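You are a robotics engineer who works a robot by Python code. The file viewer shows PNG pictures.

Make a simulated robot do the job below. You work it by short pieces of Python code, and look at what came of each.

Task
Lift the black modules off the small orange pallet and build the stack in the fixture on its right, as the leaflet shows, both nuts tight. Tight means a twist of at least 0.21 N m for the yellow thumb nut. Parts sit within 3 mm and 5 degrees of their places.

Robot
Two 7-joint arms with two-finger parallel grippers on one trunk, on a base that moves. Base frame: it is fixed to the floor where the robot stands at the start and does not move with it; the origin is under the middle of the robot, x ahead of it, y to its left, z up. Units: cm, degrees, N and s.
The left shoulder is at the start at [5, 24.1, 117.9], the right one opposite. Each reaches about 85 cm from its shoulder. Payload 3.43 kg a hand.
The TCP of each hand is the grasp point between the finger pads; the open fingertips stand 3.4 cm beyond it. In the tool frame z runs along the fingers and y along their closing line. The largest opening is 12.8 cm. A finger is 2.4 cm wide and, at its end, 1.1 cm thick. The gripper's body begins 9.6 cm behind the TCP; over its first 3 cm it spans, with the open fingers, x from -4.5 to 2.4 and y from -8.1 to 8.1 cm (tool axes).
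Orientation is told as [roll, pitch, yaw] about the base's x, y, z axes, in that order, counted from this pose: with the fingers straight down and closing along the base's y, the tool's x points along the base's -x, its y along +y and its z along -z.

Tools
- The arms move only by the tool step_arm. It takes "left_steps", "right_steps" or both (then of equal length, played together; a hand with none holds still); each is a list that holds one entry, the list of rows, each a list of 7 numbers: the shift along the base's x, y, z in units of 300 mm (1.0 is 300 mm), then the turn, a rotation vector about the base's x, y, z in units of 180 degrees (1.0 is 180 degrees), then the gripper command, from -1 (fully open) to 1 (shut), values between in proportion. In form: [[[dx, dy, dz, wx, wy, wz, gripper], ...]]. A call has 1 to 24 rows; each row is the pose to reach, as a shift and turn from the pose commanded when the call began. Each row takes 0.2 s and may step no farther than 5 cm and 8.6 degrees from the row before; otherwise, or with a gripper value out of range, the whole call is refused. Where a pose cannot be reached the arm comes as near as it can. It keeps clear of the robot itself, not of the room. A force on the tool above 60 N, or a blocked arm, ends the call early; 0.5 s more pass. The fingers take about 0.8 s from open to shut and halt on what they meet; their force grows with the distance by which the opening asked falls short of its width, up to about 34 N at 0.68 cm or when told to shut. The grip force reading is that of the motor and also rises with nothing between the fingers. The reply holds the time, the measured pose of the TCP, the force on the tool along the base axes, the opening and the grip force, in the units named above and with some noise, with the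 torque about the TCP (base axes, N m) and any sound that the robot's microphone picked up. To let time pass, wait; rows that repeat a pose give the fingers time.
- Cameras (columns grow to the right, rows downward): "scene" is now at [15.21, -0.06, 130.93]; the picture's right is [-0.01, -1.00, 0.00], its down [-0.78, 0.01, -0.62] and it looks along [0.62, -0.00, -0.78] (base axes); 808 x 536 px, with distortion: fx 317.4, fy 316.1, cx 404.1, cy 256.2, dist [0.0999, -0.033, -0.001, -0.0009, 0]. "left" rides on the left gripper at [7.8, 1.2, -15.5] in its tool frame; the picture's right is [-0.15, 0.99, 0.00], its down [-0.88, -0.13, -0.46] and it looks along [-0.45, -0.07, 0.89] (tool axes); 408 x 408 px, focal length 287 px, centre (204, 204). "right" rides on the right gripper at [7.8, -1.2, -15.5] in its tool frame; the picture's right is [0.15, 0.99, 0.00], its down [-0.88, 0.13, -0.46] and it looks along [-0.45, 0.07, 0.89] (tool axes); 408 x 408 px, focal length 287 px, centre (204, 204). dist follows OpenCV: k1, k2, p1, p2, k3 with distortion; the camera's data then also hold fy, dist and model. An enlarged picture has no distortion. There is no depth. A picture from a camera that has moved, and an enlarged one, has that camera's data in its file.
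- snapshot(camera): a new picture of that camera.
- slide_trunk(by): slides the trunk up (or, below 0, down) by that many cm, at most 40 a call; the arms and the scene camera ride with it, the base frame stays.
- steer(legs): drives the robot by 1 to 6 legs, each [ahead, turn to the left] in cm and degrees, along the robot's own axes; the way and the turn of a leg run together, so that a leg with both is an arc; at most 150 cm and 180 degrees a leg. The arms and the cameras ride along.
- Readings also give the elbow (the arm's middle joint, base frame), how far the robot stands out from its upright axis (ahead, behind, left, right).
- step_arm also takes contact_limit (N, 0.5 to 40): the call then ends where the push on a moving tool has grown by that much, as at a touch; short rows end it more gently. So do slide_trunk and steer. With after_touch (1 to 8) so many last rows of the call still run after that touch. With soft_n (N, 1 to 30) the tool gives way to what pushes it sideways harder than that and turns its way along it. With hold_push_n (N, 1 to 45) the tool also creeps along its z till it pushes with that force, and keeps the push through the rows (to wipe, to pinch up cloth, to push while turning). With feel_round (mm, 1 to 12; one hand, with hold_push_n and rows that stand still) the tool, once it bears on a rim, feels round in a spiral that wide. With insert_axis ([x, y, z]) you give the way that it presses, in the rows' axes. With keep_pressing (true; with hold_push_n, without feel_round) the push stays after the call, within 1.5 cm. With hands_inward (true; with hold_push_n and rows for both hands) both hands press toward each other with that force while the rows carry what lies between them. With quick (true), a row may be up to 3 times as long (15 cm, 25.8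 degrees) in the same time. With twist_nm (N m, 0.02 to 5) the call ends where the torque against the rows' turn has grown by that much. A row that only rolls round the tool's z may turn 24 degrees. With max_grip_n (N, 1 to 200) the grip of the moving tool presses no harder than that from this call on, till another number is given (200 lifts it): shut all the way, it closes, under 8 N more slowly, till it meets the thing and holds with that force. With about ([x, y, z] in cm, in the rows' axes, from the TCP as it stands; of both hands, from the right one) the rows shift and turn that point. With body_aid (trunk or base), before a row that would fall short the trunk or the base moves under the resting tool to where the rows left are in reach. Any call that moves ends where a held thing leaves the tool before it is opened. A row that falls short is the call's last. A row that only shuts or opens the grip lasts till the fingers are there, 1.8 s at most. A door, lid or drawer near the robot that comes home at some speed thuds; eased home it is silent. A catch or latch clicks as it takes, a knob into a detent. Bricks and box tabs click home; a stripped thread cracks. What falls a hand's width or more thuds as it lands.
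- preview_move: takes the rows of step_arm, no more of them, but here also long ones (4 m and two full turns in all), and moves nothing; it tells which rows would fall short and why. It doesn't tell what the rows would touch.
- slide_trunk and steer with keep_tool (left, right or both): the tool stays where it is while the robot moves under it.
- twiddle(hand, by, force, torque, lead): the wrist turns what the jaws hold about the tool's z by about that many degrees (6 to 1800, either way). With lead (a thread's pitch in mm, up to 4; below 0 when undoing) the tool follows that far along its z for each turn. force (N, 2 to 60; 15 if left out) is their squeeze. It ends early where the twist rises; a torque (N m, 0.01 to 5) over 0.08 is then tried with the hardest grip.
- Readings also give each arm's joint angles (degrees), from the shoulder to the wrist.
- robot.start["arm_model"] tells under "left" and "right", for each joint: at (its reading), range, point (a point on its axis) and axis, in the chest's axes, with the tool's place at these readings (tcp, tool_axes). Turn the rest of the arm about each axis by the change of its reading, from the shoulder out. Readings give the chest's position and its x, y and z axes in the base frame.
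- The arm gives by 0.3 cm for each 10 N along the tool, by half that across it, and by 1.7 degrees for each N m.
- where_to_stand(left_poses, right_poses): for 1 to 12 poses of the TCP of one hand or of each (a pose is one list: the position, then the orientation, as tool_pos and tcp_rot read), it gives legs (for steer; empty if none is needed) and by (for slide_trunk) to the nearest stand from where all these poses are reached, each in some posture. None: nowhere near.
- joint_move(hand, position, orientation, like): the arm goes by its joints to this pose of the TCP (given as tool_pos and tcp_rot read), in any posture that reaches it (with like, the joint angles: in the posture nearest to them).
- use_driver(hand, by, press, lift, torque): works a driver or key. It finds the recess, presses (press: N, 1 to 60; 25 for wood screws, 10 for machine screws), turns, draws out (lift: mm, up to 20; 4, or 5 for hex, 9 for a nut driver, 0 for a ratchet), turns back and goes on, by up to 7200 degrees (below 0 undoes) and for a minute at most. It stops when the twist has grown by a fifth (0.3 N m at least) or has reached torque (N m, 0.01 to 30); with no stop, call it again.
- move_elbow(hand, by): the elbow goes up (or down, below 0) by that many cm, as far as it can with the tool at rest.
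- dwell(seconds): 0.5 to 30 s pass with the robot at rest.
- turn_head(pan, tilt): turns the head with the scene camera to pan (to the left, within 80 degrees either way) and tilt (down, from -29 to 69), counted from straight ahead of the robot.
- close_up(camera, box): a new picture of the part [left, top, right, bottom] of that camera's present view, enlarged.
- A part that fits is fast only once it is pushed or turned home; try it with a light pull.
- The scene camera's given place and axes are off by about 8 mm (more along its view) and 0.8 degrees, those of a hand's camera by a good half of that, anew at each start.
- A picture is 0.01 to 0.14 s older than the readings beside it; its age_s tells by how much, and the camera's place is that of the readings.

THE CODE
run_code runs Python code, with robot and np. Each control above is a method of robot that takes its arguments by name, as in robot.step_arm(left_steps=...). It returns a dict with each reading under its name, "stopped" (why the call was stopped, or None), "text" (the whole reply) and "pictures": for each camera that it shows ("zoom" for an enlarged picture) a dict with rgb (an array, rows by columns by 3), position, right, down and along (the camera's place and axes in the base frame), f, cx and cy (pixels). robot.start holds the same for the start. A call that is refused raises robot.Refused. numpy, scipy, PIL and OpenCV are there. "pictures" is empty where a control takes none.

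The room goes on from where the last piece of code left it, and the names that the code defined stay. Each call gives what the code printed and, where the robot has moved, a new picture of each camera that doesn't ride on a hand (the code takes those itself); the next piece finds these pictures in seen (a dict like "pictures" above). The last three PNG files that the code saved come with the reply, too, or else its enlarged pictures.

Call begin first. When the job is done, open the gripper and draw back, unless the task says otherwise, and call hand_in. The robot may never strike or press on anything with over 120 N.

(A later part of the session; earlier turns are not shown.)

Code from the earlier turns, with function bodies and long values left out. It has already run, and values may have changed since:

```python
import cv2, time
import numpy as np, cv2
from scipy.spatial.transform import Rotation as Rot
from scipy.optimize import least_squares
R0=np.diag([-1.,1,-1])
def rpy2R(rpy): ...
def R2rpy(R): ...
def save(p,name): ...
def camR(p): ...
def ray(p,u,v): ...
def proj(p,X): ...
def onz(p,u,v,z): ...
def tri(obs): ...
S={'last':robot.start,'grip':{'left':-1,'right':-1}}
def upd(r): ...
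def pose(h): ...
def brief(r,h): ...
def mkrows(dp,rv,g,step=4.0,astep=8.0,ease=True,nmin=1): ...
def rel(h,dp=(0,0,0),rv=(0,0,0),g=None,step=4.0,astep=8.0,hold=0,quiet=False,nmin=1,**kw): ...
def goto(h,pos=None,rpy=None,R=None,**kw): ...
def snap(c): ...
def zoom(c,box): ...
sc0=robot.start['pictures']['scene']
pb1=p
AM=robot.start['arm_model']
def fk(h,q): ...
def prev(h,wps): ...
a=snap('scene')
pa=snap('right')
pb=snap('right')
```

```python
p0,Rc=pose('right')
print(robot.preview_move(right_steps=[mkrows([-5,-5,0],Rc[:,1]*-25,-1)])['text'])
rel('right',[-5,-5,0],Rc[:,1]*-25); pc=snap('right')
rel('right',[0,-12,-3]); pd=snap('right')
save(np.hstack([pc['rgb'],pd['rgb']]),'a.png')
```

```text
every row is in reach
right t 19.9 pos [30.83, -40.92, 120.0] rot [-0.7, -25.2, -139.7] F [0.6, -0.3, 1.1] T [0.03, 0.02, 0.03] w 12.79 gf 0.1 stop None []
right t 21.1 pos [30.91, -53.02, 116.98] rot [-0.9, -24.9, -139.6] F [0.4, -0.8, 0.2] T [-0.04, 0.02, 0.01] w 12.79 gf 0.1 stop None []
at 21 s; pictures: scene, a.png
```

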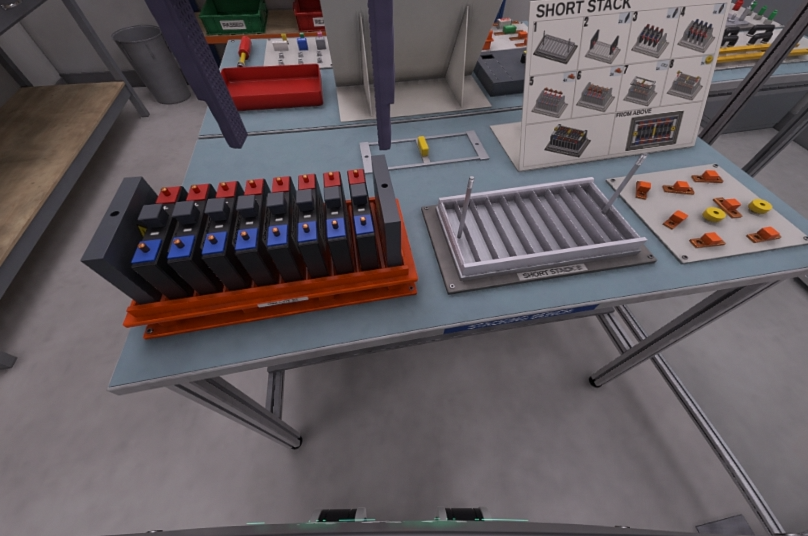

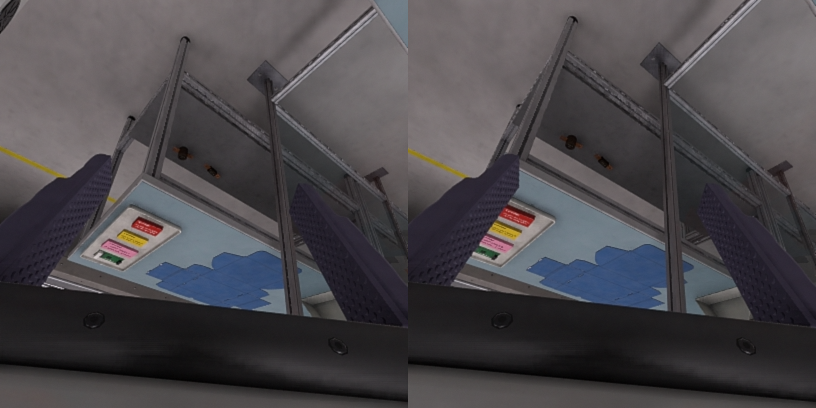

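```python
print('foot',tri([(pc,186,39),(pd,573-408,18)]))
print('post foot',tri([(pc,268,77),(pd,661-408,62)]))
X=tri([(pc,181,229),(pd,555-408,220)]);print('tray corner',X)
print('card',tri([(pc,146,226),(pd,517-408,215)]))
for z in [70,75,80,85]: print(z,onz(pc,143,177,z),onz(pc,68,258,z),onz(pc,275,250,z))
print('rail',tri([(pc,277,99),(pd,670-408,86)]), onz(pc,375,10,12),onz(pd,745-408,15,12))
```

```text
foot (array([ -8.14, -58.72,  -0.24]), array([0.26, 0.26]))
post foot (array([  8.81, -95.74,  -0.5 ]), array([0.14, 0.14]))
tray corner (array([-15.28, -77.03,  84.92]), array([0.08, 0.08]))
card (array([-22.97, -69.88,  84.43]), array([0.16, 0.16]))
70 [-21.46 -63.74  70.  ] [-98.05 -76.9   70.  ] [ -12.44 -126.56   70.  ]
75 [-16.36 -61.06  75.  ] [-86.65 -73.14  75.  ] [  -8.08 -118.71   75.  ]
80 [-11.26 -58.37  80.  ] [-75.25 -69.37  80.  ] [  -3.72 -110.86   80.  ]
85 [ -6.16 -55.69  85.  ] [-63.85 -65.6   85.  ] [   0.64 -103.01   85.  ]
rail (array([   8.08, -103.33,    7.92]), array([0.31, 0.31])) [ 53.13 -92.68  12.  ] [ 42.89 -95.96  12.  ]
at 21 s; pictures: none, as the robot has not moved
```

```python
rel('right',[5,17,3],Rc[:,1]*25)
rel('right',(0,0,0),(0,0,140),astep=20)
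goto('right',[35,-30,121],[0,0,0])
r=upd(robot.steer(legs=[[0,-62.7],[27.5,0],[0,56.7]]))
print(r['text'])
```

```text
right t 22.6 pos [35.91, -35.89, 119.99] rot [-0.4, 0.0, -140.0] F [-0.1, 0.2, -0.4] T [0.0, -0.03, 0.03] w 12.79 gf 0.1 stop None []
right t 24.5 pos [35.88, -35.95, 119.93] rot [-0.3, 0.2, 0.1] F [-0.3, -0.7, 0.8] T [-0.02, 0.03, -0.01] w 12.79 gf 0.1 stop None []
right t 25.3 pos [34.98, -29.93, 120.99] rot [-0.2, -0.2, -0.1] F [-0.3, 0.5, -0.5] T [0.02, -0.03, -0.01] w 12.79 gf 0.1 stop None []
time_s: 32.6
left_tool_pos: [56.78, -21.15, 116.71]
left_tcp_rot: [0.0, -0.1, -6.0]
left_wrist_force: [0.2, 0.4, 0.0]
left_ft_torque: [0.0, 0.01, 0.03]
left_grip_width: 12.76
left_grip_force: 0.1
left_joint angles: [121.9, 22.7, -92.1, 86.5, 119.1, -101.6, 66.4]
left_elbow: [46.26, 6.53, 133.41]
right_tool_pos: [44.39, -58.13, 121.08]
right_tcp_rot: [-0.1, -0.3, -6.1]
right_wrist_force: [0.6, 0.1, -0.6]
right_ft_torque: [0.0, -0.06, -0.01]
right_grip_width: 12.79
right_grip_force: 0.2
right_joint angles: [-15.9, 128.2, 47.3, 104.1, 132.9, -102.3, 40.4]
right_elbow: [19.18, -73.01, 136.99]
trunk travel left (down, up): [-34.9, 5.2]
robot x, y, heading: [12.7, -24.62, -6.0]
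stands out: [47.8, 28.0, 40.3, 55.0]
chest position: [12.83, -24.71, 117.7]
chest axes: [[0.9944, -0.1056, 0.0], [0.1056, 0.9944, 0.0002], [-0.0001, -0.0002, 1.0]]
head pan, tilt: [0.0, 52.0]
at 33 s; pictures: scene
```

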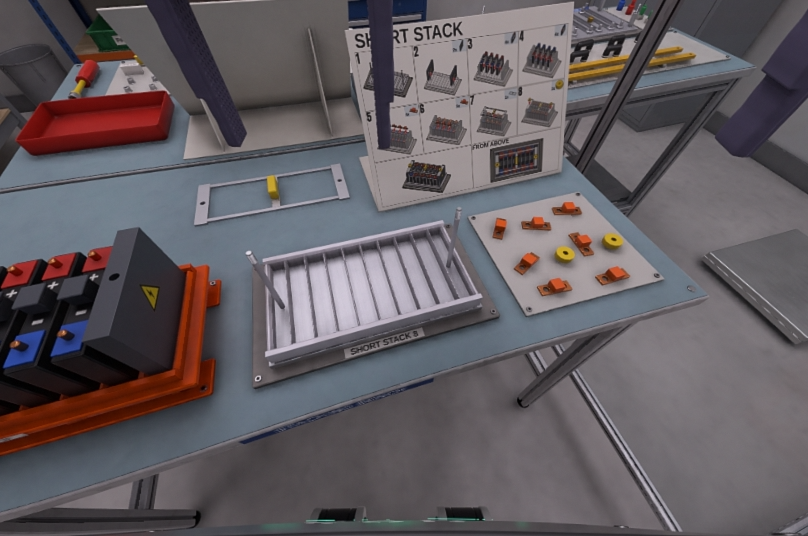

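```python
r=upd(robot.steer(legs=[[5.0,0]])); print(r['robot x, y, heading'],r['stopped'])
TH=10.2
def T2B(u,v,z): 
    c,s=np.cos(np.radians(TH)),np.sin(np.radians(TH)); return np.array([c*u-s*v,s*u+c*v,z],float)
def B2T(p):
    c,s=np.cos(np.radians(TH)),np.sin(np.radians(TH)); p=np.asarray(p,float); return np.stack([c*p[...,0]+s*p[...,1],-s*p[...,0]+c*p[...,1],p[...,2]],-1)
print(B2T([*r['robot x, y, heading'][:2],0]))
for (u,v) in [(51.4,-47.1),(49,28),(81.5,-19.6)]:
  for z in ([102,120] if u<70 else [88,108]):
    for yaw in ([0,90,-90] if u<70 else [0]):
        print(u,v,z,yaw,prev('left',[(T2B(u,v,z),[0,0,yaw+TH])])[:260])
```

```text
[17.75, -25.31, -6.1] None
[ 12.99 -28.05   0.  ]
51.4 -47.1 102 0 every row is in reach
51.4 -47.1 102 90 every row is in reach
51.4 -47.1 102 -90 every row is in reach
51.4 -47.1 120 0 every row is in reach
51.4 -47.1 120 90 every row is in reach
51.4 -47.1 120 -90 every row is in reach
49 28 102 0 every row is in reach
49 28 102 90 every row is in reach
49 28 102 -90 every row is in reach
49 28 120 0 left hand would fall short: row 1 (row 1: joint 1, 6 at its end (1 is at the shoulder); short by 28.1 cm and 7.0 degrees; another posture of the arm reaches the last pose; with body_aid the robot looks for a place from which the rows are in reach)
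49 28 120 90 left hand would fall short: row 1 (row 1: joint 1, 6 at its end (1 is at the shoulder); short by 28.1 cm and 49.0 degrees; another posture of the arm reaches the last pose; with body_aid the robot looks for a place from which the rows are in reach)
49 28 120 -90 left hand would fall short: row 1 (row 1: joint 1, 6 at its end (1 is at the shoulder); short by 28.1 cm and 34.0 degrees; another posture of the arm reaches the last pose; with body_aid the robot looks for a place from which the rows are in reach)
81.5 -19.6 88 0 every row is in reach
81.5 -19.6 108 0 every row is in reach
at 34 s; pictures: scene
```

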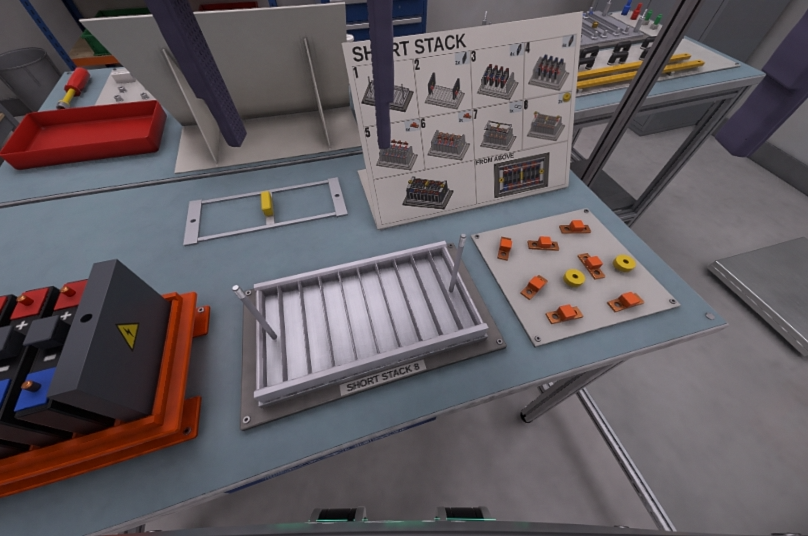

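```python
r=upd(robot.slide_trunk(by=4.5)); brief(r,'left'); print(r['chest position'],r['trunk travel left (down, up)'])
for z in [112,117,120]:
  for yaw in [0,90,-90]:
    print(z,yaw,prev('left',[(T2B(50,v,z),[0,0,yaw+TH]) for v in [-25,-10,0,10,20,28]])[:260])
```

```text
left t 35.2 pos [61.65, -21.66, 121.12] rot [0.0, -0.1, -6.0] F [-0.6, 0.1, -0.1] T [-0.01, 0.0, 0.01] w 12.76 gf 0.1 stop None []
[17.78, -25.05, 122.3] [-39.4, 0.7]
112 0 every row is in reach
112 90 every row is in reach
112 -90 every row is in reach
117 0 left hand would fall short: row 4, 5, 6 (row 4: joint 1, 6 at its end (1 is at the shoulder); short by 9.8 cm and 0.0 degrees; another posture of the arm reaches the last pose; with body_aid the robot looks for a place from which the rows are in reach)
117 90 left hand would fall short: row 4, 5, 6 (row 4: joint 1, 6 at its end (1 is at the shoulder); short by 9.9 cm and 0.0 degrees; another posture of the arm reaches the last pose; with body_aid the robot looks for a place from which the rows are in reach)
117 -90 left hand would fall short: row 4, 5, 6 (row 4: joint 1, 6 at its end (1 is at the shoulder); short by 9.8 cm and 0.0 degrees; another posture of the arm reaches the last pose; with body_aid the robot looks for a place from which the rows are in reach)
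120 0 left hand would fall short: row 3, 4, 5, 6 (row 3: joint 1, 6 at its end (1 is at the shoulder); short by 0.6 cm and 0.0 degrees; another posture of the arm reaches the last pose; with body_aid the robot looks for a place from which the rows are in reach)
120 90 left hand would fall short: row 3, 4, 5, 6 (row 3: joint 1, 6 at its end (1 is at the shoulder); short by 0.7 cm and 0.0 degrees; another posture of the arm reaches the last pose; with body_aid the robot looks for a place from which the rows are in reach)
120 -90 left hand would fall short: row 3, 4, 5, 6 (row 3: joint 1, 6 at its end (1 is at the shoulder); short by 0.6 cm and 0.0 degrees; another posture of the arm reaches the last pose; with body_aid the robot looks for a place from which the rows are in reach)
at 35 s; pictures: scene
```

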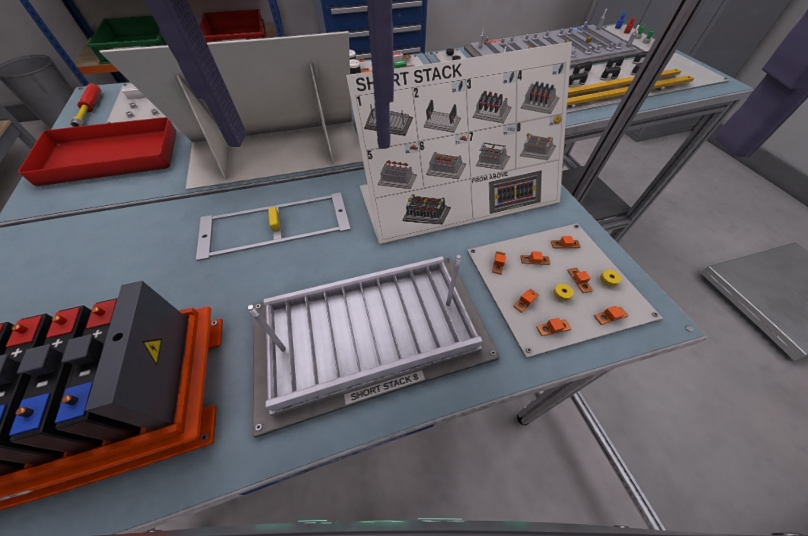

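```python
def chestT():
    r=S['last']; x,y,hd=r['robot x, y, heading']
    return np.array(r['chest position'],float), Rot.from_euler('z',hd,degrees=True).as_matrix()
def ik_all(h,pos,R,n=60,seed=0):
    c,Rc=chestT(); P=Rc.T@(np.array(pos)-c); Rt=Rc.T@R
    lo,hi=np.array(AM[h]['range']).T; rng=np.random.default_rng(seed); out=[]
    def f(q):
        p,R_,_=fk(h,q); return np.r_[p-P,30*Rot.from_matrix(R_@Rt.T).as_rotvec()]
    for i in range(n):
        s=least_squares(f,rng.uniform(lo+1,hi-1),bounds=(lo,hi),max_nfev=60)
        if s.cost<1e-3: out.append((s.x,fk(h,s.x)[2][3]))
    return out
for (u,v,z) in [(51.4,-47,117),(51.4,-47,101),(51.4,-20,117),(50,0,117),(49,28,117),(49,28,102)]:
    o=ik_all('left',T2B(u,v,z),rpy2R([0,0,TH]),n=25)
    print(u,v,z)
    for q,e in sorted(o,key=lambda a:a[0][1])[::2]: print('   ',q.round(0),e.round(0))
```

```text
51.4 -47 117
    [ 133.   -6. -113.   70.  140.  -84.   81.] [28. 19. 20.]
    [ 127.   -5. -106.   70.  131.  -88.   85.] [30. 20. 18.]
    [123.  -4. -99.  70. -56.  92. -92.] [31. 20. 16.]
51.4 -47 101
    [  70.   -7.  -62.   81.   63. -115.   93.] [ 34.  19. -10.]
    [  72.   -5.  -65.   81.   67. -112.   94.] [35. 19. -8.]
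    [  76.   -4.  -69.   81.   72. -108.   96.] [35. 20. -7.]
    [  85.   -2.  -79.   81.   83. -100.   98.] [36. 21. -3.]
    [ 86.  -1. -81.  81.  85. -98.  98.] [36. 21. -2.]
    [ 94.  -1. -90.  81.  94. -90.  98.] [36. 22.  2.]
51.4 -20 117
    [ 157.   37. -132.  117.  137.  -78.   71.] [16. 42. 23.]
    [ 100.   44.  -64.  117.  113. -115.   96.] [28. 44.  5.]
    [100.  44. -64. 117. -67. 115. -84.] [28. 44.  5.]
    [ 108.   46.  -74.  117.  116. -109.   93.] [27. 45.  8.]
    [126.  47. -95. 117. -59.  98. -93.] [23. 46. 13.]
50 0 117
    [169. -23. 132. 125.  26.  67. 138.] [12. 13. 28.]
    [ 169.  -23.  132.  125. -154.  -67.  -42.] [12. 13. 28.]
    [ 170.   83. -133.  125.  119. -115.   61.] [ 7. 55.  5.]
    [ 169.   83. -132.  125.  119. -115.   61.] [ 7. 55.  5.]
    [ -13.   97.   50.  125.  119. -115.   61.] [ 7. 55.  5.]
    [ -11.   97.   47.  125.  119. -115.   61.] [ 7. 55.  5.]
    [  -1.   99.   36.  125.  119. -113.   60.] [ 7. 55.  6.]
    [ 21. 133.  -5. 125. 135. -83.  38.] [-1. 47. 20.]
49 28 117
    [ 139.   16.   87.   91. -137.  -80.  -87.] [24. 34. 22.]
    [157.  17. 100.  91.  21.  70. 109.] [17. 35. 27.]
    [165.  18. 106.  91.  10.  68. 117.] [13. 36. 28.]
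    [102.  25.  62.  91.  78. 112.  75.] [31. 39.  7.]
    [  55.  123.  -44.   91.  109. -104.   -6.] [-7. 51. 10.]
    [ 46. 128. -45.  91. -64.  98. 171.] [-7. 49. 14.]
    [ 43. 131. -45.  91. 119. -94. -11.] [-7. 49. 15.]
49 28 102
    [109.  21.  93. 101.  74.  78.  77.] [32. 37.  9.]
    [150.  28. 109. 101.  27.  47. 105.] [19. 41. 23.]
    [ 157.   31.  111.  101. -164.  -44.  -67.] [16. 42. 23.]
    [ -58.   60.   82.  101.   78. -112.   -4.] [-7. 52. -8.]
    [ 86. 120. -82. 101.  93. -94.  -3.] [-9. 52.  1.]
    [ 23. 133. -64. 101. 129. -57. -17.] [-2. 48. 18.]
at 35 s; pictures: none, as the robot has not moved
```

```python
def gT(h,u,v,z,yaw=0,**kw): return goto(h,T2B(u,v,z),[0,0,TH+yaw],**kw)
gT('left',54,-33,112)
p=snap('left'); 
feat={'fNL':T2B(42,-15.8,84.8),'fNR':T2B(42,-51.3,84.8),'fFL':T2B(61.5,-15.8,84.8),'fFR':T2B(61.5,-51.3,84.8),'rodL':np.array([54.1,-10.27,100]),'rodR':np.array([58.97,-37.27,100])}
for k,X in feat.items(): print(k,proj(p,X))
save(cv2.resize(p['rgb'],None,fx=2,fy=2,interpolation=cv2.INTER_CUBIC),'a.png')
save(zoom('scene',[230,220,520,440]),'b.png')
```

```text
left t 36.2 pos [58.9, -22.62, 112.02] rot [-0.1, -0.2, 10.3] F [0.0, 1.0, -0.5] T [-0.03, 0.0, -0.01] w 12.76 gf 0.1 stop None []
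fNL [328.3   -2.38]
fNR [51.   45.96]
fFL [321.77 151.55]
fFR [ 97.78 182.42]
rodL [343.19 100.34]
rodR [ 54.83 143.51]
at 36 s; pictures: scene, a.png, b.png
```

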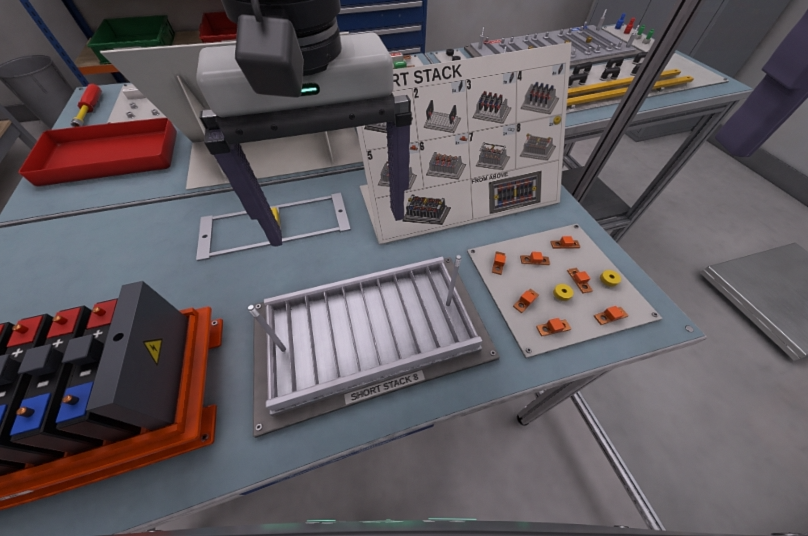

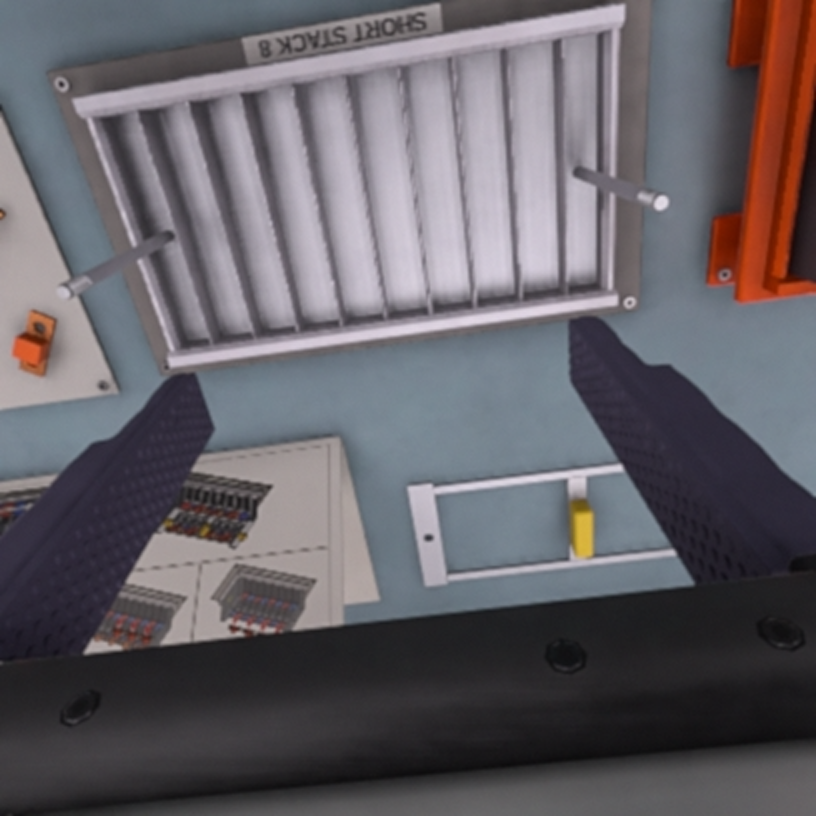

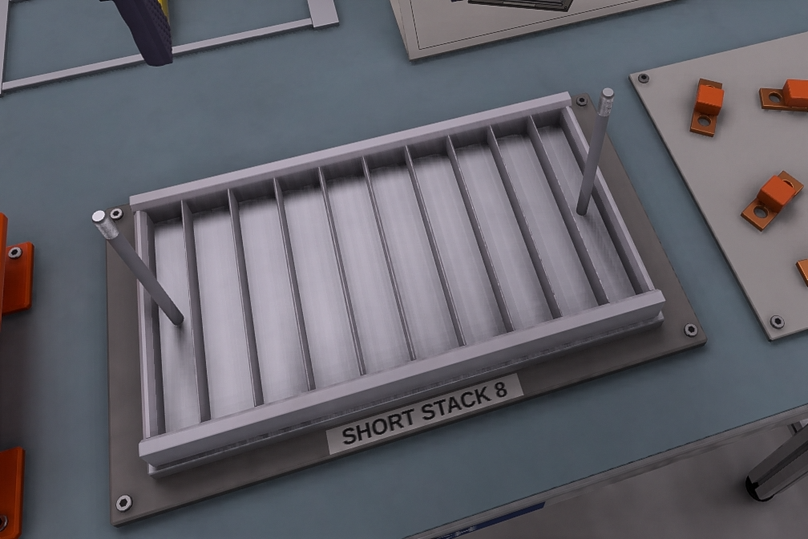

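```python
sc=snap('scene')
ob={'fNR':((31,42),(493,353)),'fFL':((315,151),(256,306)),'fFR':((83,184),(456,256)),'mFL':((52,192),(474,251)),'pFR':((363,137),(217,323)),'rodL':((330,101),(252,309)),'rodR':((32,146),(459,258)),'frR':((214,269),(341,211))}
feat={}
for k,(a,b) in ob.items():
    X,e=tri([(p,*a),(sc,*b)]); feat[k]=X; print(k,B2T(X),e)
zs=feat['fNR'][2]
feat['fNL']=onz(sc,259,427,zs); feat['mNL']=onz(sc,528,351,zs-.2); feat['pNR']=onz(sc,204,437,zs); feat['frL']=onz(sc,205,236,feat['frR'][2])
def crop(c,p,X,w=68):
    u,v=proj(p,X); W=p['rgb'].shape[1]; H=p['rgb'].shape[0]
    if not(6<u<W-6 and 6<v<H-6): return None
    if np.dot(np.array(X)-p['position'],p['along'])<=0: return None
    if c=='scene': w,hh=135,90
    else: hh=w
    l=int(np.clip(u-w/2,0,W-w)); t=int(np.clip(v-hh/2,0,H-hh))
    return zoom(c,[l,t,l+w,t+hh])
def montage(ims,ncol=4,size=None,labels=None):
    ims=[np.asarray(i['rgb'] if isinstance(i,dict) else i).astype(np.uint8).copy() for i in ims]
    if size: ims=[cv2.resize(i,(size,size),interpolation=cv2.INTER_AREA if i.shape[0]>size else cv2.INTER_CUBIC) for i in ims]
    if labels:
        for i,l in zip(ims,labels): cv2.putText(i,str(l),(3,14),0,0.45,(0,255,0),1)
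    while len(ims)%ncol: ims.append(np.zeros_like(ims[0]))
    return np.vstack([np.hstack(ims[i:i+ncol]) for i in range(0,len(ims),ncol)])
cs={k:crop('left',p,X) for k,X in feat.items()}; cs={k:v for k,v in cs.items() if v is not None}
save(montage(list(cs.values()),4,300,list(cs)),'a.png')
print([(k,v['position'],v['f'],v['cx'],v['cy']) for k,v in cs.items()])
```

```text
fNR [ 41.43 -50.7   88.77] [0.87 0.87]
fFL [ 61.09 -16.19  85.62] [0.86 0.86]
fFR [ 60.2  -51.94  88.08] [0.1 0.1]
mFL [ 60.03 -55.67  89.21] [0.67 0.67]
pFR [60.3  -9.26 84.57] [0.4 0.4]
rodL [ 51.52 -20.01  99.27] [0.53 0.53]
rodR [ 50.52 -47.01 102.26] [0.86 0.86]
frR [ 78.59 -33.92  88.16] [0.89 0.89]
[('fNR', array([ 50.92, -22.9 , 127.47]), 1721.3, 1206.0, 1200.0), ('fFL', array([ 50.92, -22.9 , 127.47]), 1721.3, -498.0, 528.0), ('fFR', array([ 50.92, -22.9 , 127.47]), 1721.3, 930.0, 330.0), ('mFL', array([ 50.92, -22.9 , 127.47]), 1721.3, 1098.0, 300.0), ('pFR', array([ 50.92, -22.9 , 127.47]), 1721.3, -762.0, 606.0), ('rodL', array([ 50.92, -22.9 , 127.47]), 1721.3, -588.0, 828.0), ('rodR', array([ 50.92, -22.9 , 127.47]), 1721.3, 1188.0, 588.0), ('frR', array([ 50.92, -22.9 , 127.47]), 1721.3, 120.0, -168.0), ('frL', array([ 50.92, -22.9 , 127.47]), 1721.3, -816.0, -48.0)]
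at 36 s; pictures: a.png
```

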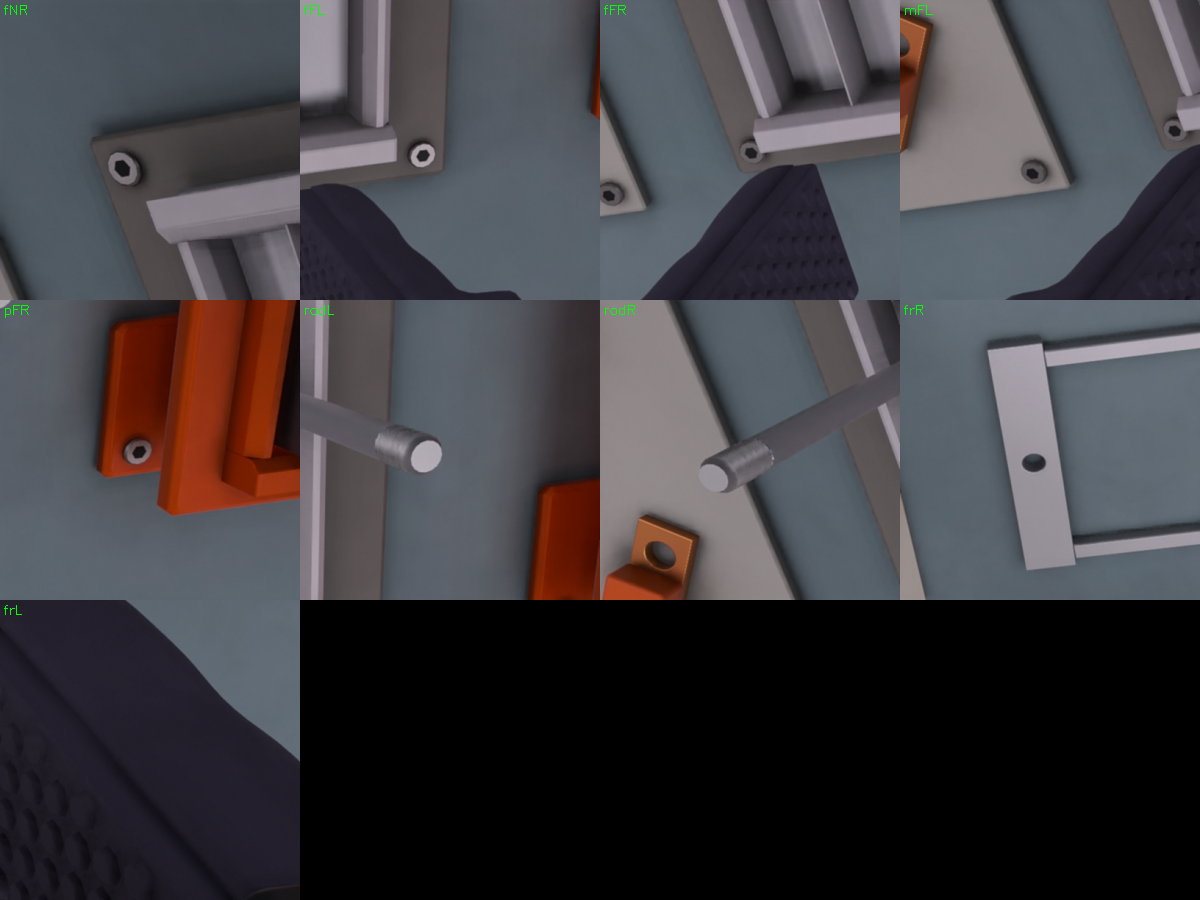

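```python
def hires(c,k=4,rows=None):
    # tiled enlargement of a hand camera
    w=408//k; rows=rows or int(np.ceil(k*0.74)); T=[]; z0=None
    for j in range(rows):
        R_=[]
        for i in range(k):
            z=zoom(c,[i*w,j*w,(i+1)*w,(j+1)*w]); R_.append(z['rgb'])
            if z0 is None: z0=z
        T.append(np.hstack(R_))
    o=dict(z0); o['rgb']=np.vstack(T); o['cam']=c
    o['tool']=pose(c)
    return o
t=time.time(); H=hires('left'); print(time.time()-t,{k:v for k,v in H.items() if k!='rgb'},H['rgb'].shape)
save(H,'a.png')
r=robot.snapshot(camera='left'); print(r.keys(), r['text'])
P,Rt=pose('left'); print(Rt.T@(H['position']-P), Rt.T@camR(H))
```

```text
4.296754598617554 {'position': array([ 50.92, -22.9 , 127.47]), 'right': array([-0.03,  1.  , -0.  ]), 'down': array([0.89, 0.03, 0.46]), 'along': array([ 0.46,  0.01, -0.89]), 'f': 1147.5, 'cx': 816.0, 'cy': 816.0, 'age_s': 0.044, 'cam': 'left', 'tool': (array([ 58.9 , -22.62, 112.02]), array([[-0.98, -0.18,  0.  ],
       [-0.18,  0.98, -0.  ],
       [-0.  , -0.  , -1.  ]]))} (1224, 1632, 3)
dict_keys(['stopped', 'text', 'taken', 'pictures']) taken
[  7.85   1.12 -15.48] [[-0.15 -0.88 -0.45]
 [ 0.99 -0.13 -0.07]
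 [ 0.   -0.46  0.89]]
at 36 s; pictures: a.png
```

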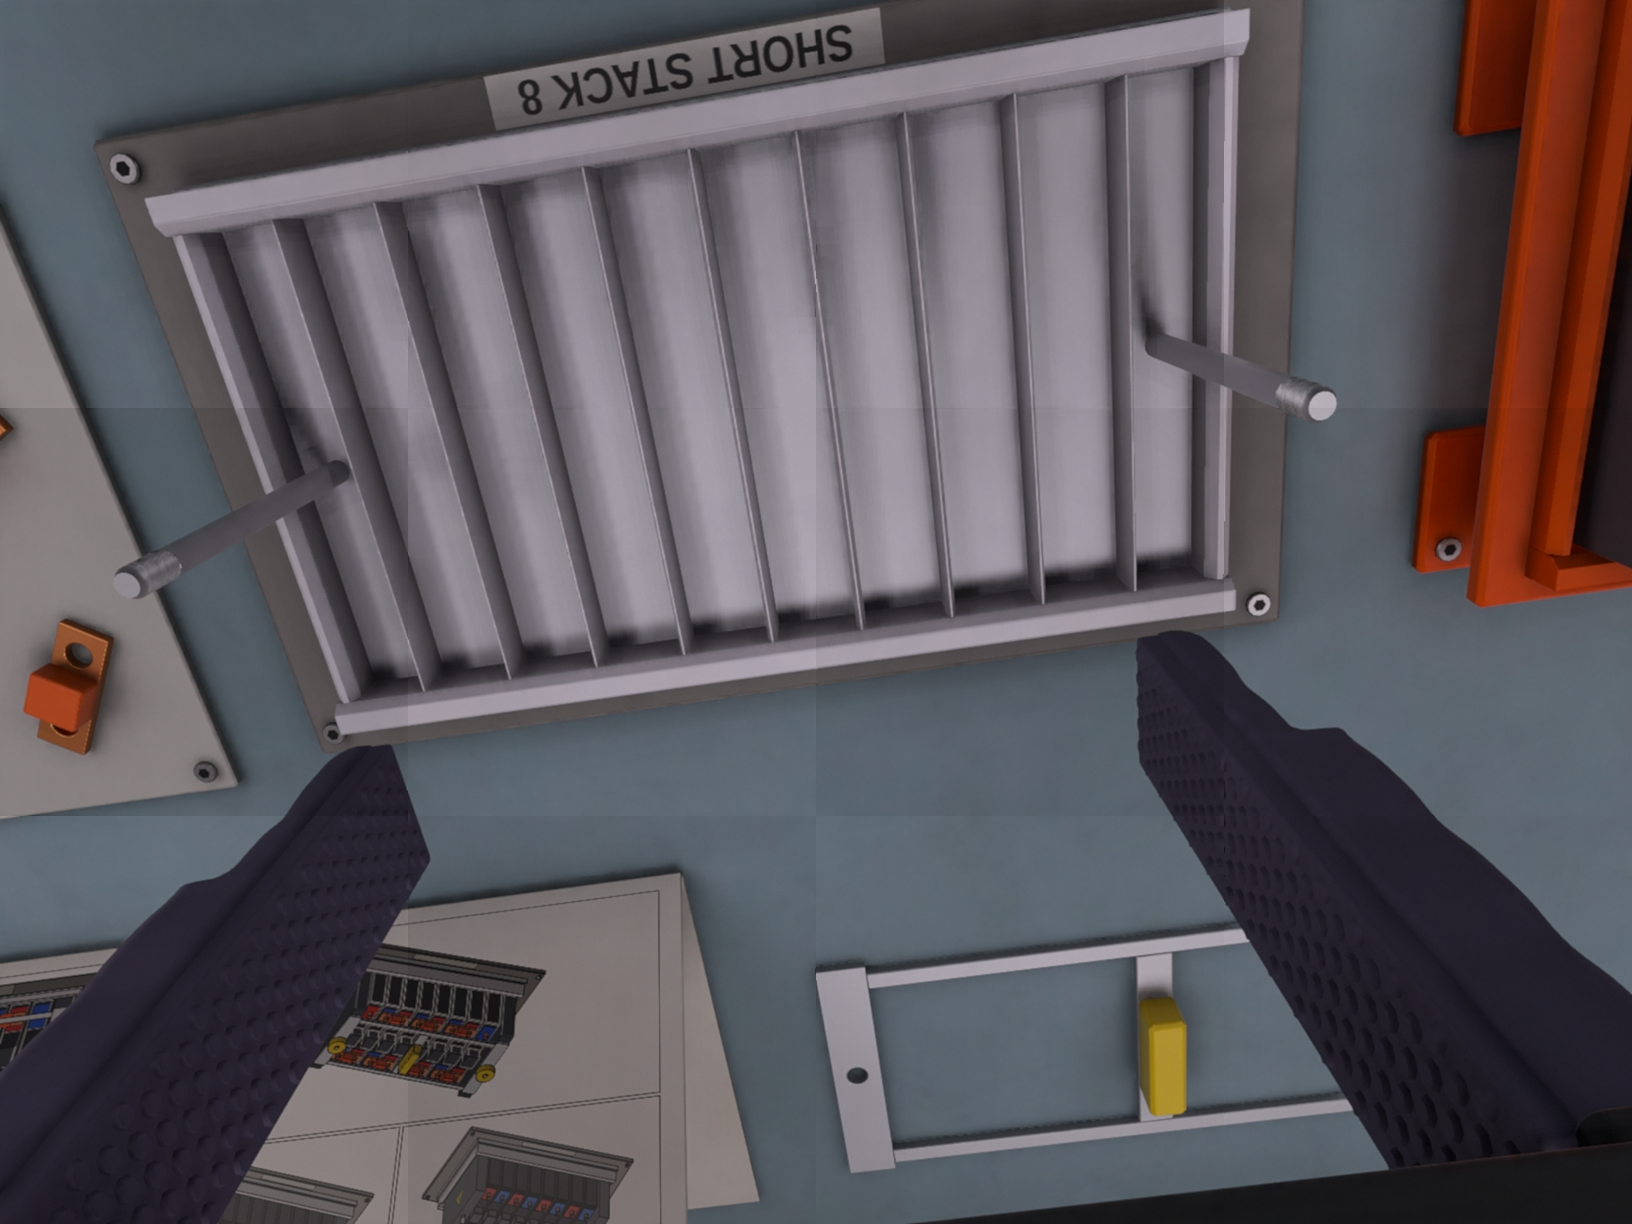

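```python
V={'left':[H],'right':[]}
def Rof(yaw,pitch=0,roll=0): return Rot.from_euler('z',TH+yaw,degrees=True).as_matrix()@Rot.from_euler('xy',[roll,pitch],degrees=True).as_matrix()@R0
def gR(h,u,v,z,yaw=0,pitch=0,roll=0,**kw): return goto(h,T2B(u,v,z),R=Rof(yaw,pitch,roll),**kw)
for a in [(50,-22,109,0),(51,-43,109,0),(52,-33,112,-90),(52,-18,112,-90)]:
    r=gR('left',*a,hold=2); print(r['left_joint angles']); V['left'].append(hires('left'))
print(r['text'])
save(montage([cv2.resize(h['rgb'],(816,612),interpolation=cv2.INTER_AREA) for h in V['left'][1:]],2),'a.png')
```

```text
left t 37.4 pos [53.14, -13.04, 109.04] rot [-0.1, 0.3, 10.1] F [0.2, 0.0, -0.5] T [0.04, 0.01, -0.03] w 12.76 gf 0.1 stop None []
[118.6, 45.3, -100.1, 124.5, 112.7, -87.4, 93.1]
left t 39.2 pos [57.81, -33.25, 109.01] rot [0.2, 0.0, 10.2] F [-0.7, 0.7, -0.2] T [-0.03, 0.01, -0.03] w 12.76 gf 0.1 stop None []
[113.0, 5.7, -98.2, 88.2, 113.2, -85.6, 96.0]
left t 42.1 pos [57.07, -23.3, 112.02] rot [0.0, -0.2, -79.9] F [0.3, 0.1, 0.5] T [-0.02, 0.02, -0.01] w 12.76 gf 0.1 stop None []
[108.7, 24.6, -87.1, 104.2, 109.1, -95.8, 7.2]
left t 43.5 pos [54.3, -8.58, 112.0] rot [-0.2, 0.0, -79.7] F [-0.4, 0.8, -0.6] T [0.02, -0.02, 0.01] w 12.76 gf 0.1 stop None []
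[108.6, 53.4, -84.2, 123.0, 111.0, -101.0, -1.4]
time_s: 43.5
left_tool_pos: [54.3, -8.58, 112.0]
left_tcp_rot: [-0.2, 0.0, -79.7]
left_wrist_force: [-0.4, 0.8, -0.6]
left_mean force: [-0.08, 0.37, 0.02]
left_ft_torque: [0.02, -0.02, 0.01]
left_grip_width: 12.76
left_grip_force: 0.1
left_joint angles: [108.6, 53.4, -84.2, 123.0, 111.0, -101.0, -1.4]
left_elbow: [46.58, 19.75, 129.04]
right_tool_pos: [49.35, -58.76, 125.59]
right_tcp_rot: [0.0, -0.3, -6.1]
right_wrist_force: [-0.3, 0.2, -0.1]
right_mean force: [0.05, -0.29, -0.24]
right_ft_torque: [0.01, 0.02, -0.02]
right_grip_width: 12.79
right_grip_force: 0.0
right_joint angles: [-15.9, 128.0, 47.1, 104.6, 132.7, -101.9, 40.5]
right_elbow: [24.36, -73.43, 141.7]
left joints allow a turn about the tool's z of: [170.0, -180.0]
trunk travel left (down, up): [-39.4, 0.7]
robot x, y, heading: [17.78, -25.32, -6.1]
stands out: [42.9, 28.0, 53.9, 55.1]
chest position: [17.73, -25.14, 122.61]
chest axes: [[0.9944, -0.1057, -0.0003], [0.1057, 0.9944, 0.0005], [0.0003, -0.0005, 1.0]]
head pan, tilt: [0.0, 52.0]
at 43 s; pictures: scene, a.png
```

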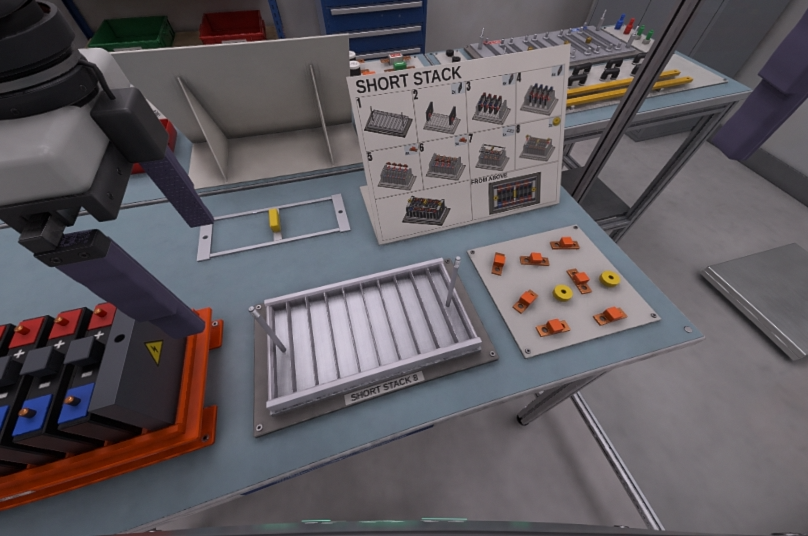

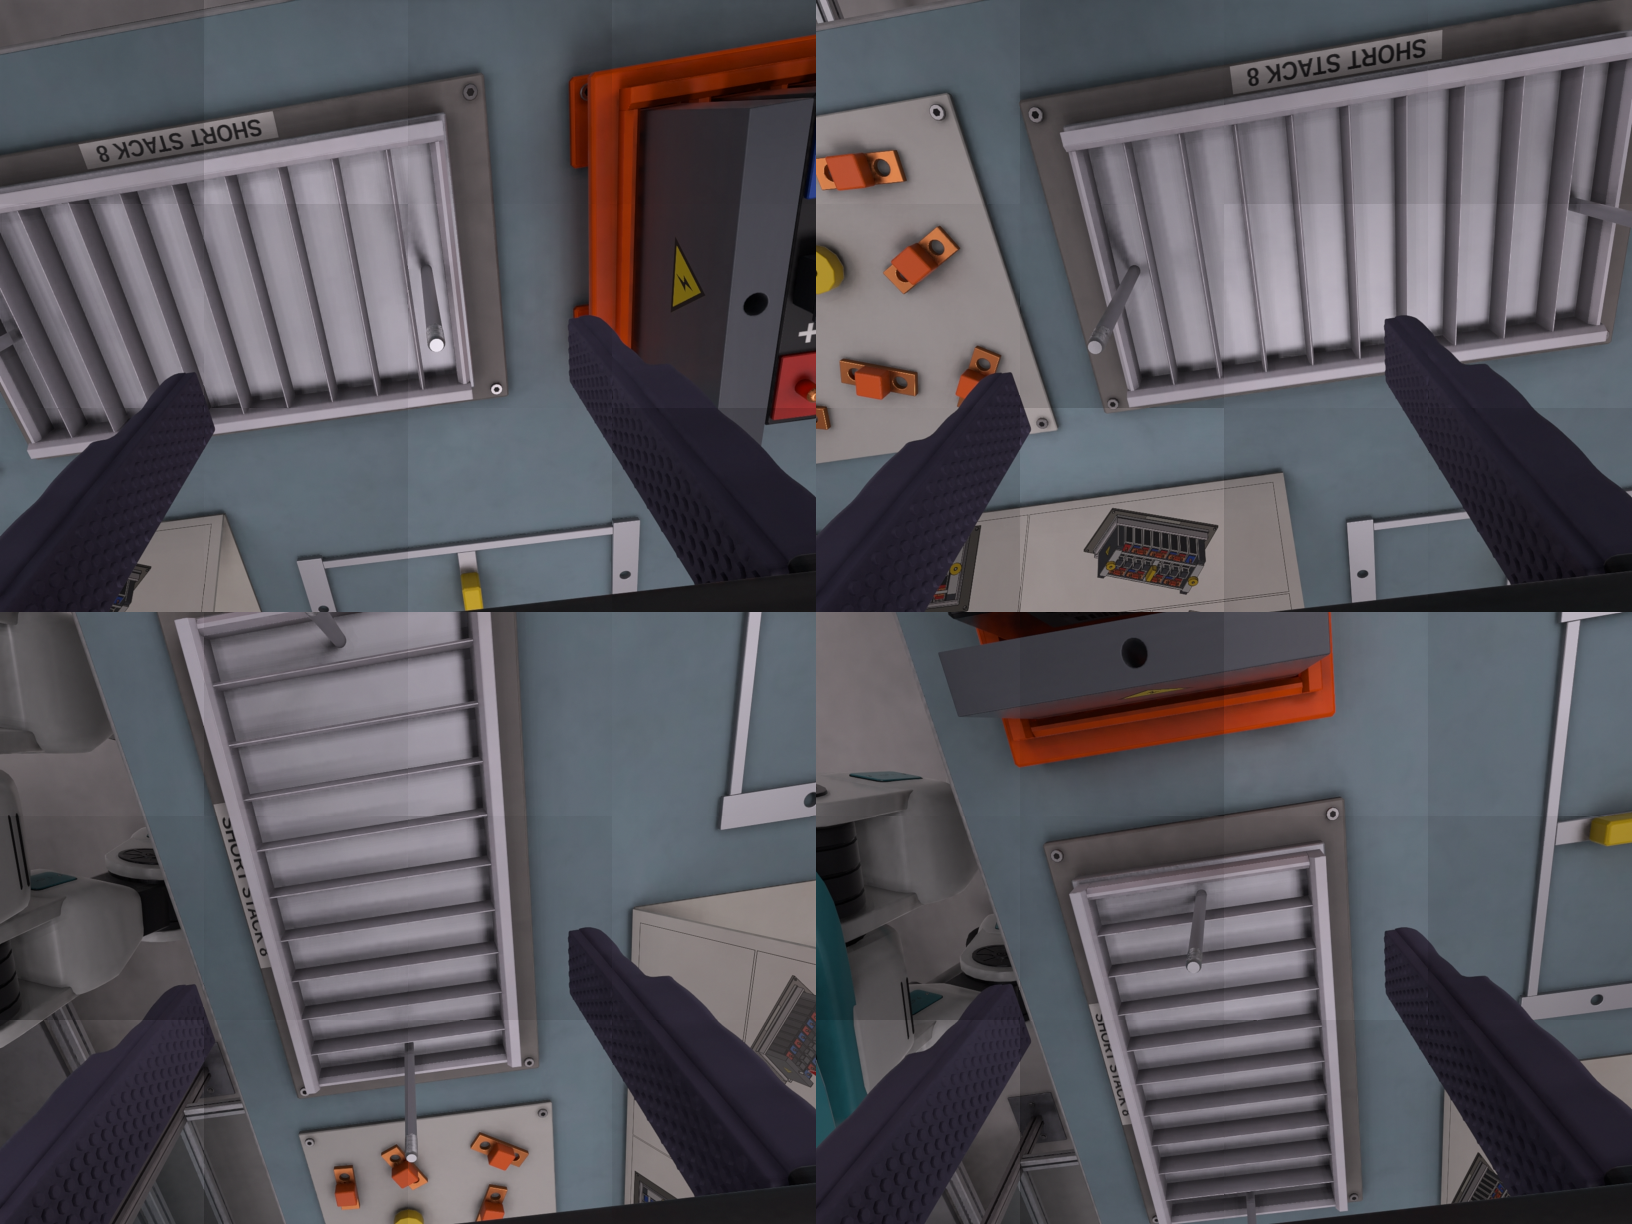

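```python
for a in [(50,-26,114,-170),(50,-36,114,-170),(50,-30,113,-90,20),(48,-33,113,0,15),(50,-33,112,0,-12,12),(51,-34,113,70),(51,-22,110,70)]:
    r=gR('left',*a,hold=2); print(r['left_joint angles']); V['left'].append(hires('left'))
save(montage([cv2.resize(h['rgb'],(544,408),interpolation=cv2.INTER_AREA) for h in V['left'][5:]],3),'a.png')
```

```text
left t 46.2 pos [53.81, -16.63, 113.96] rot [-0.1, 0.1, -160.0] F [0.2, -0.2, -0.2] T [-0.01, 0.0, 0.04] w 12.76 gf 0.1 stop None []
[108.0, 36.5, -80.1, 116.0, 112.4, -101.7, -70.9]
left t 47.3 pos [55.61, -26.65, 113.93] rot [0.2, 0.2, -159.5] F [0.8, -0.1, -0.2] T [-0.01, -0.04, -0.02] w 12.76 gf 0.2 stop None []
[108.5, 18.1, -82.4, 100.6, 109.6, -99.3, -68.1]
left t 50.0 pos [54.56, -20.51, 113.09] rot [0.0, 19.8, -79.8] F [0.2, 1.0, -0.6] T [0.01, 0.0, 0.01] w 12.76 gf 0.0 stop None []
[121.6, 14.3, -101.7, 98.8, 121.9, -102.6, 5.8]
left t 52.9 pos [53.01, -24.05, 113.0] rot [-0.2, 15.0, 10.3] F [-1.1, -0.3, -0.5] T [0.01, 0.0, 0.04] w 12.76 gf 0.1 stop None []
[130.3, 20.8, -113.9, 100.4, 141.3, -79.9, 81.1]
left t 54.4 pos [55.25, -23.47, 112.06] rot [12.3, -11.7, 9.9] F [0.2, 0.0, -0.1] T [-0.01, -0.01, 0.03] w 12.76 gf 0.0 stop None []
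[141.5, 6.3, -118.5, 105.6, 127.8, -77.9, 94.9]
left t 56.7 pos [56.13, -24.65, 112.95] rot [0.2, -0.3, 80.6] F [-0.1, 0.1, 0.3] T [-0.02, -0.02, 0.0] w 12.76 gf 0.0 stop None []
[142.1, 13.3, -123.5, 102.9, 139.1, -69.6, 151.0]
left t 58.3 pos [54.0, -12.45, 109.99] rot [-0.1, 0.1, 79.8] F [-0.9, -0.5, -0.2] T [-0.05, 0.0, 0.01] w 12.76 gf 0.1 stop None []
[145.6, 36.4, -129.9, 122.7, 127.0, -69.5, 149.7]
at 58 s; pictures: scene, a.png
```

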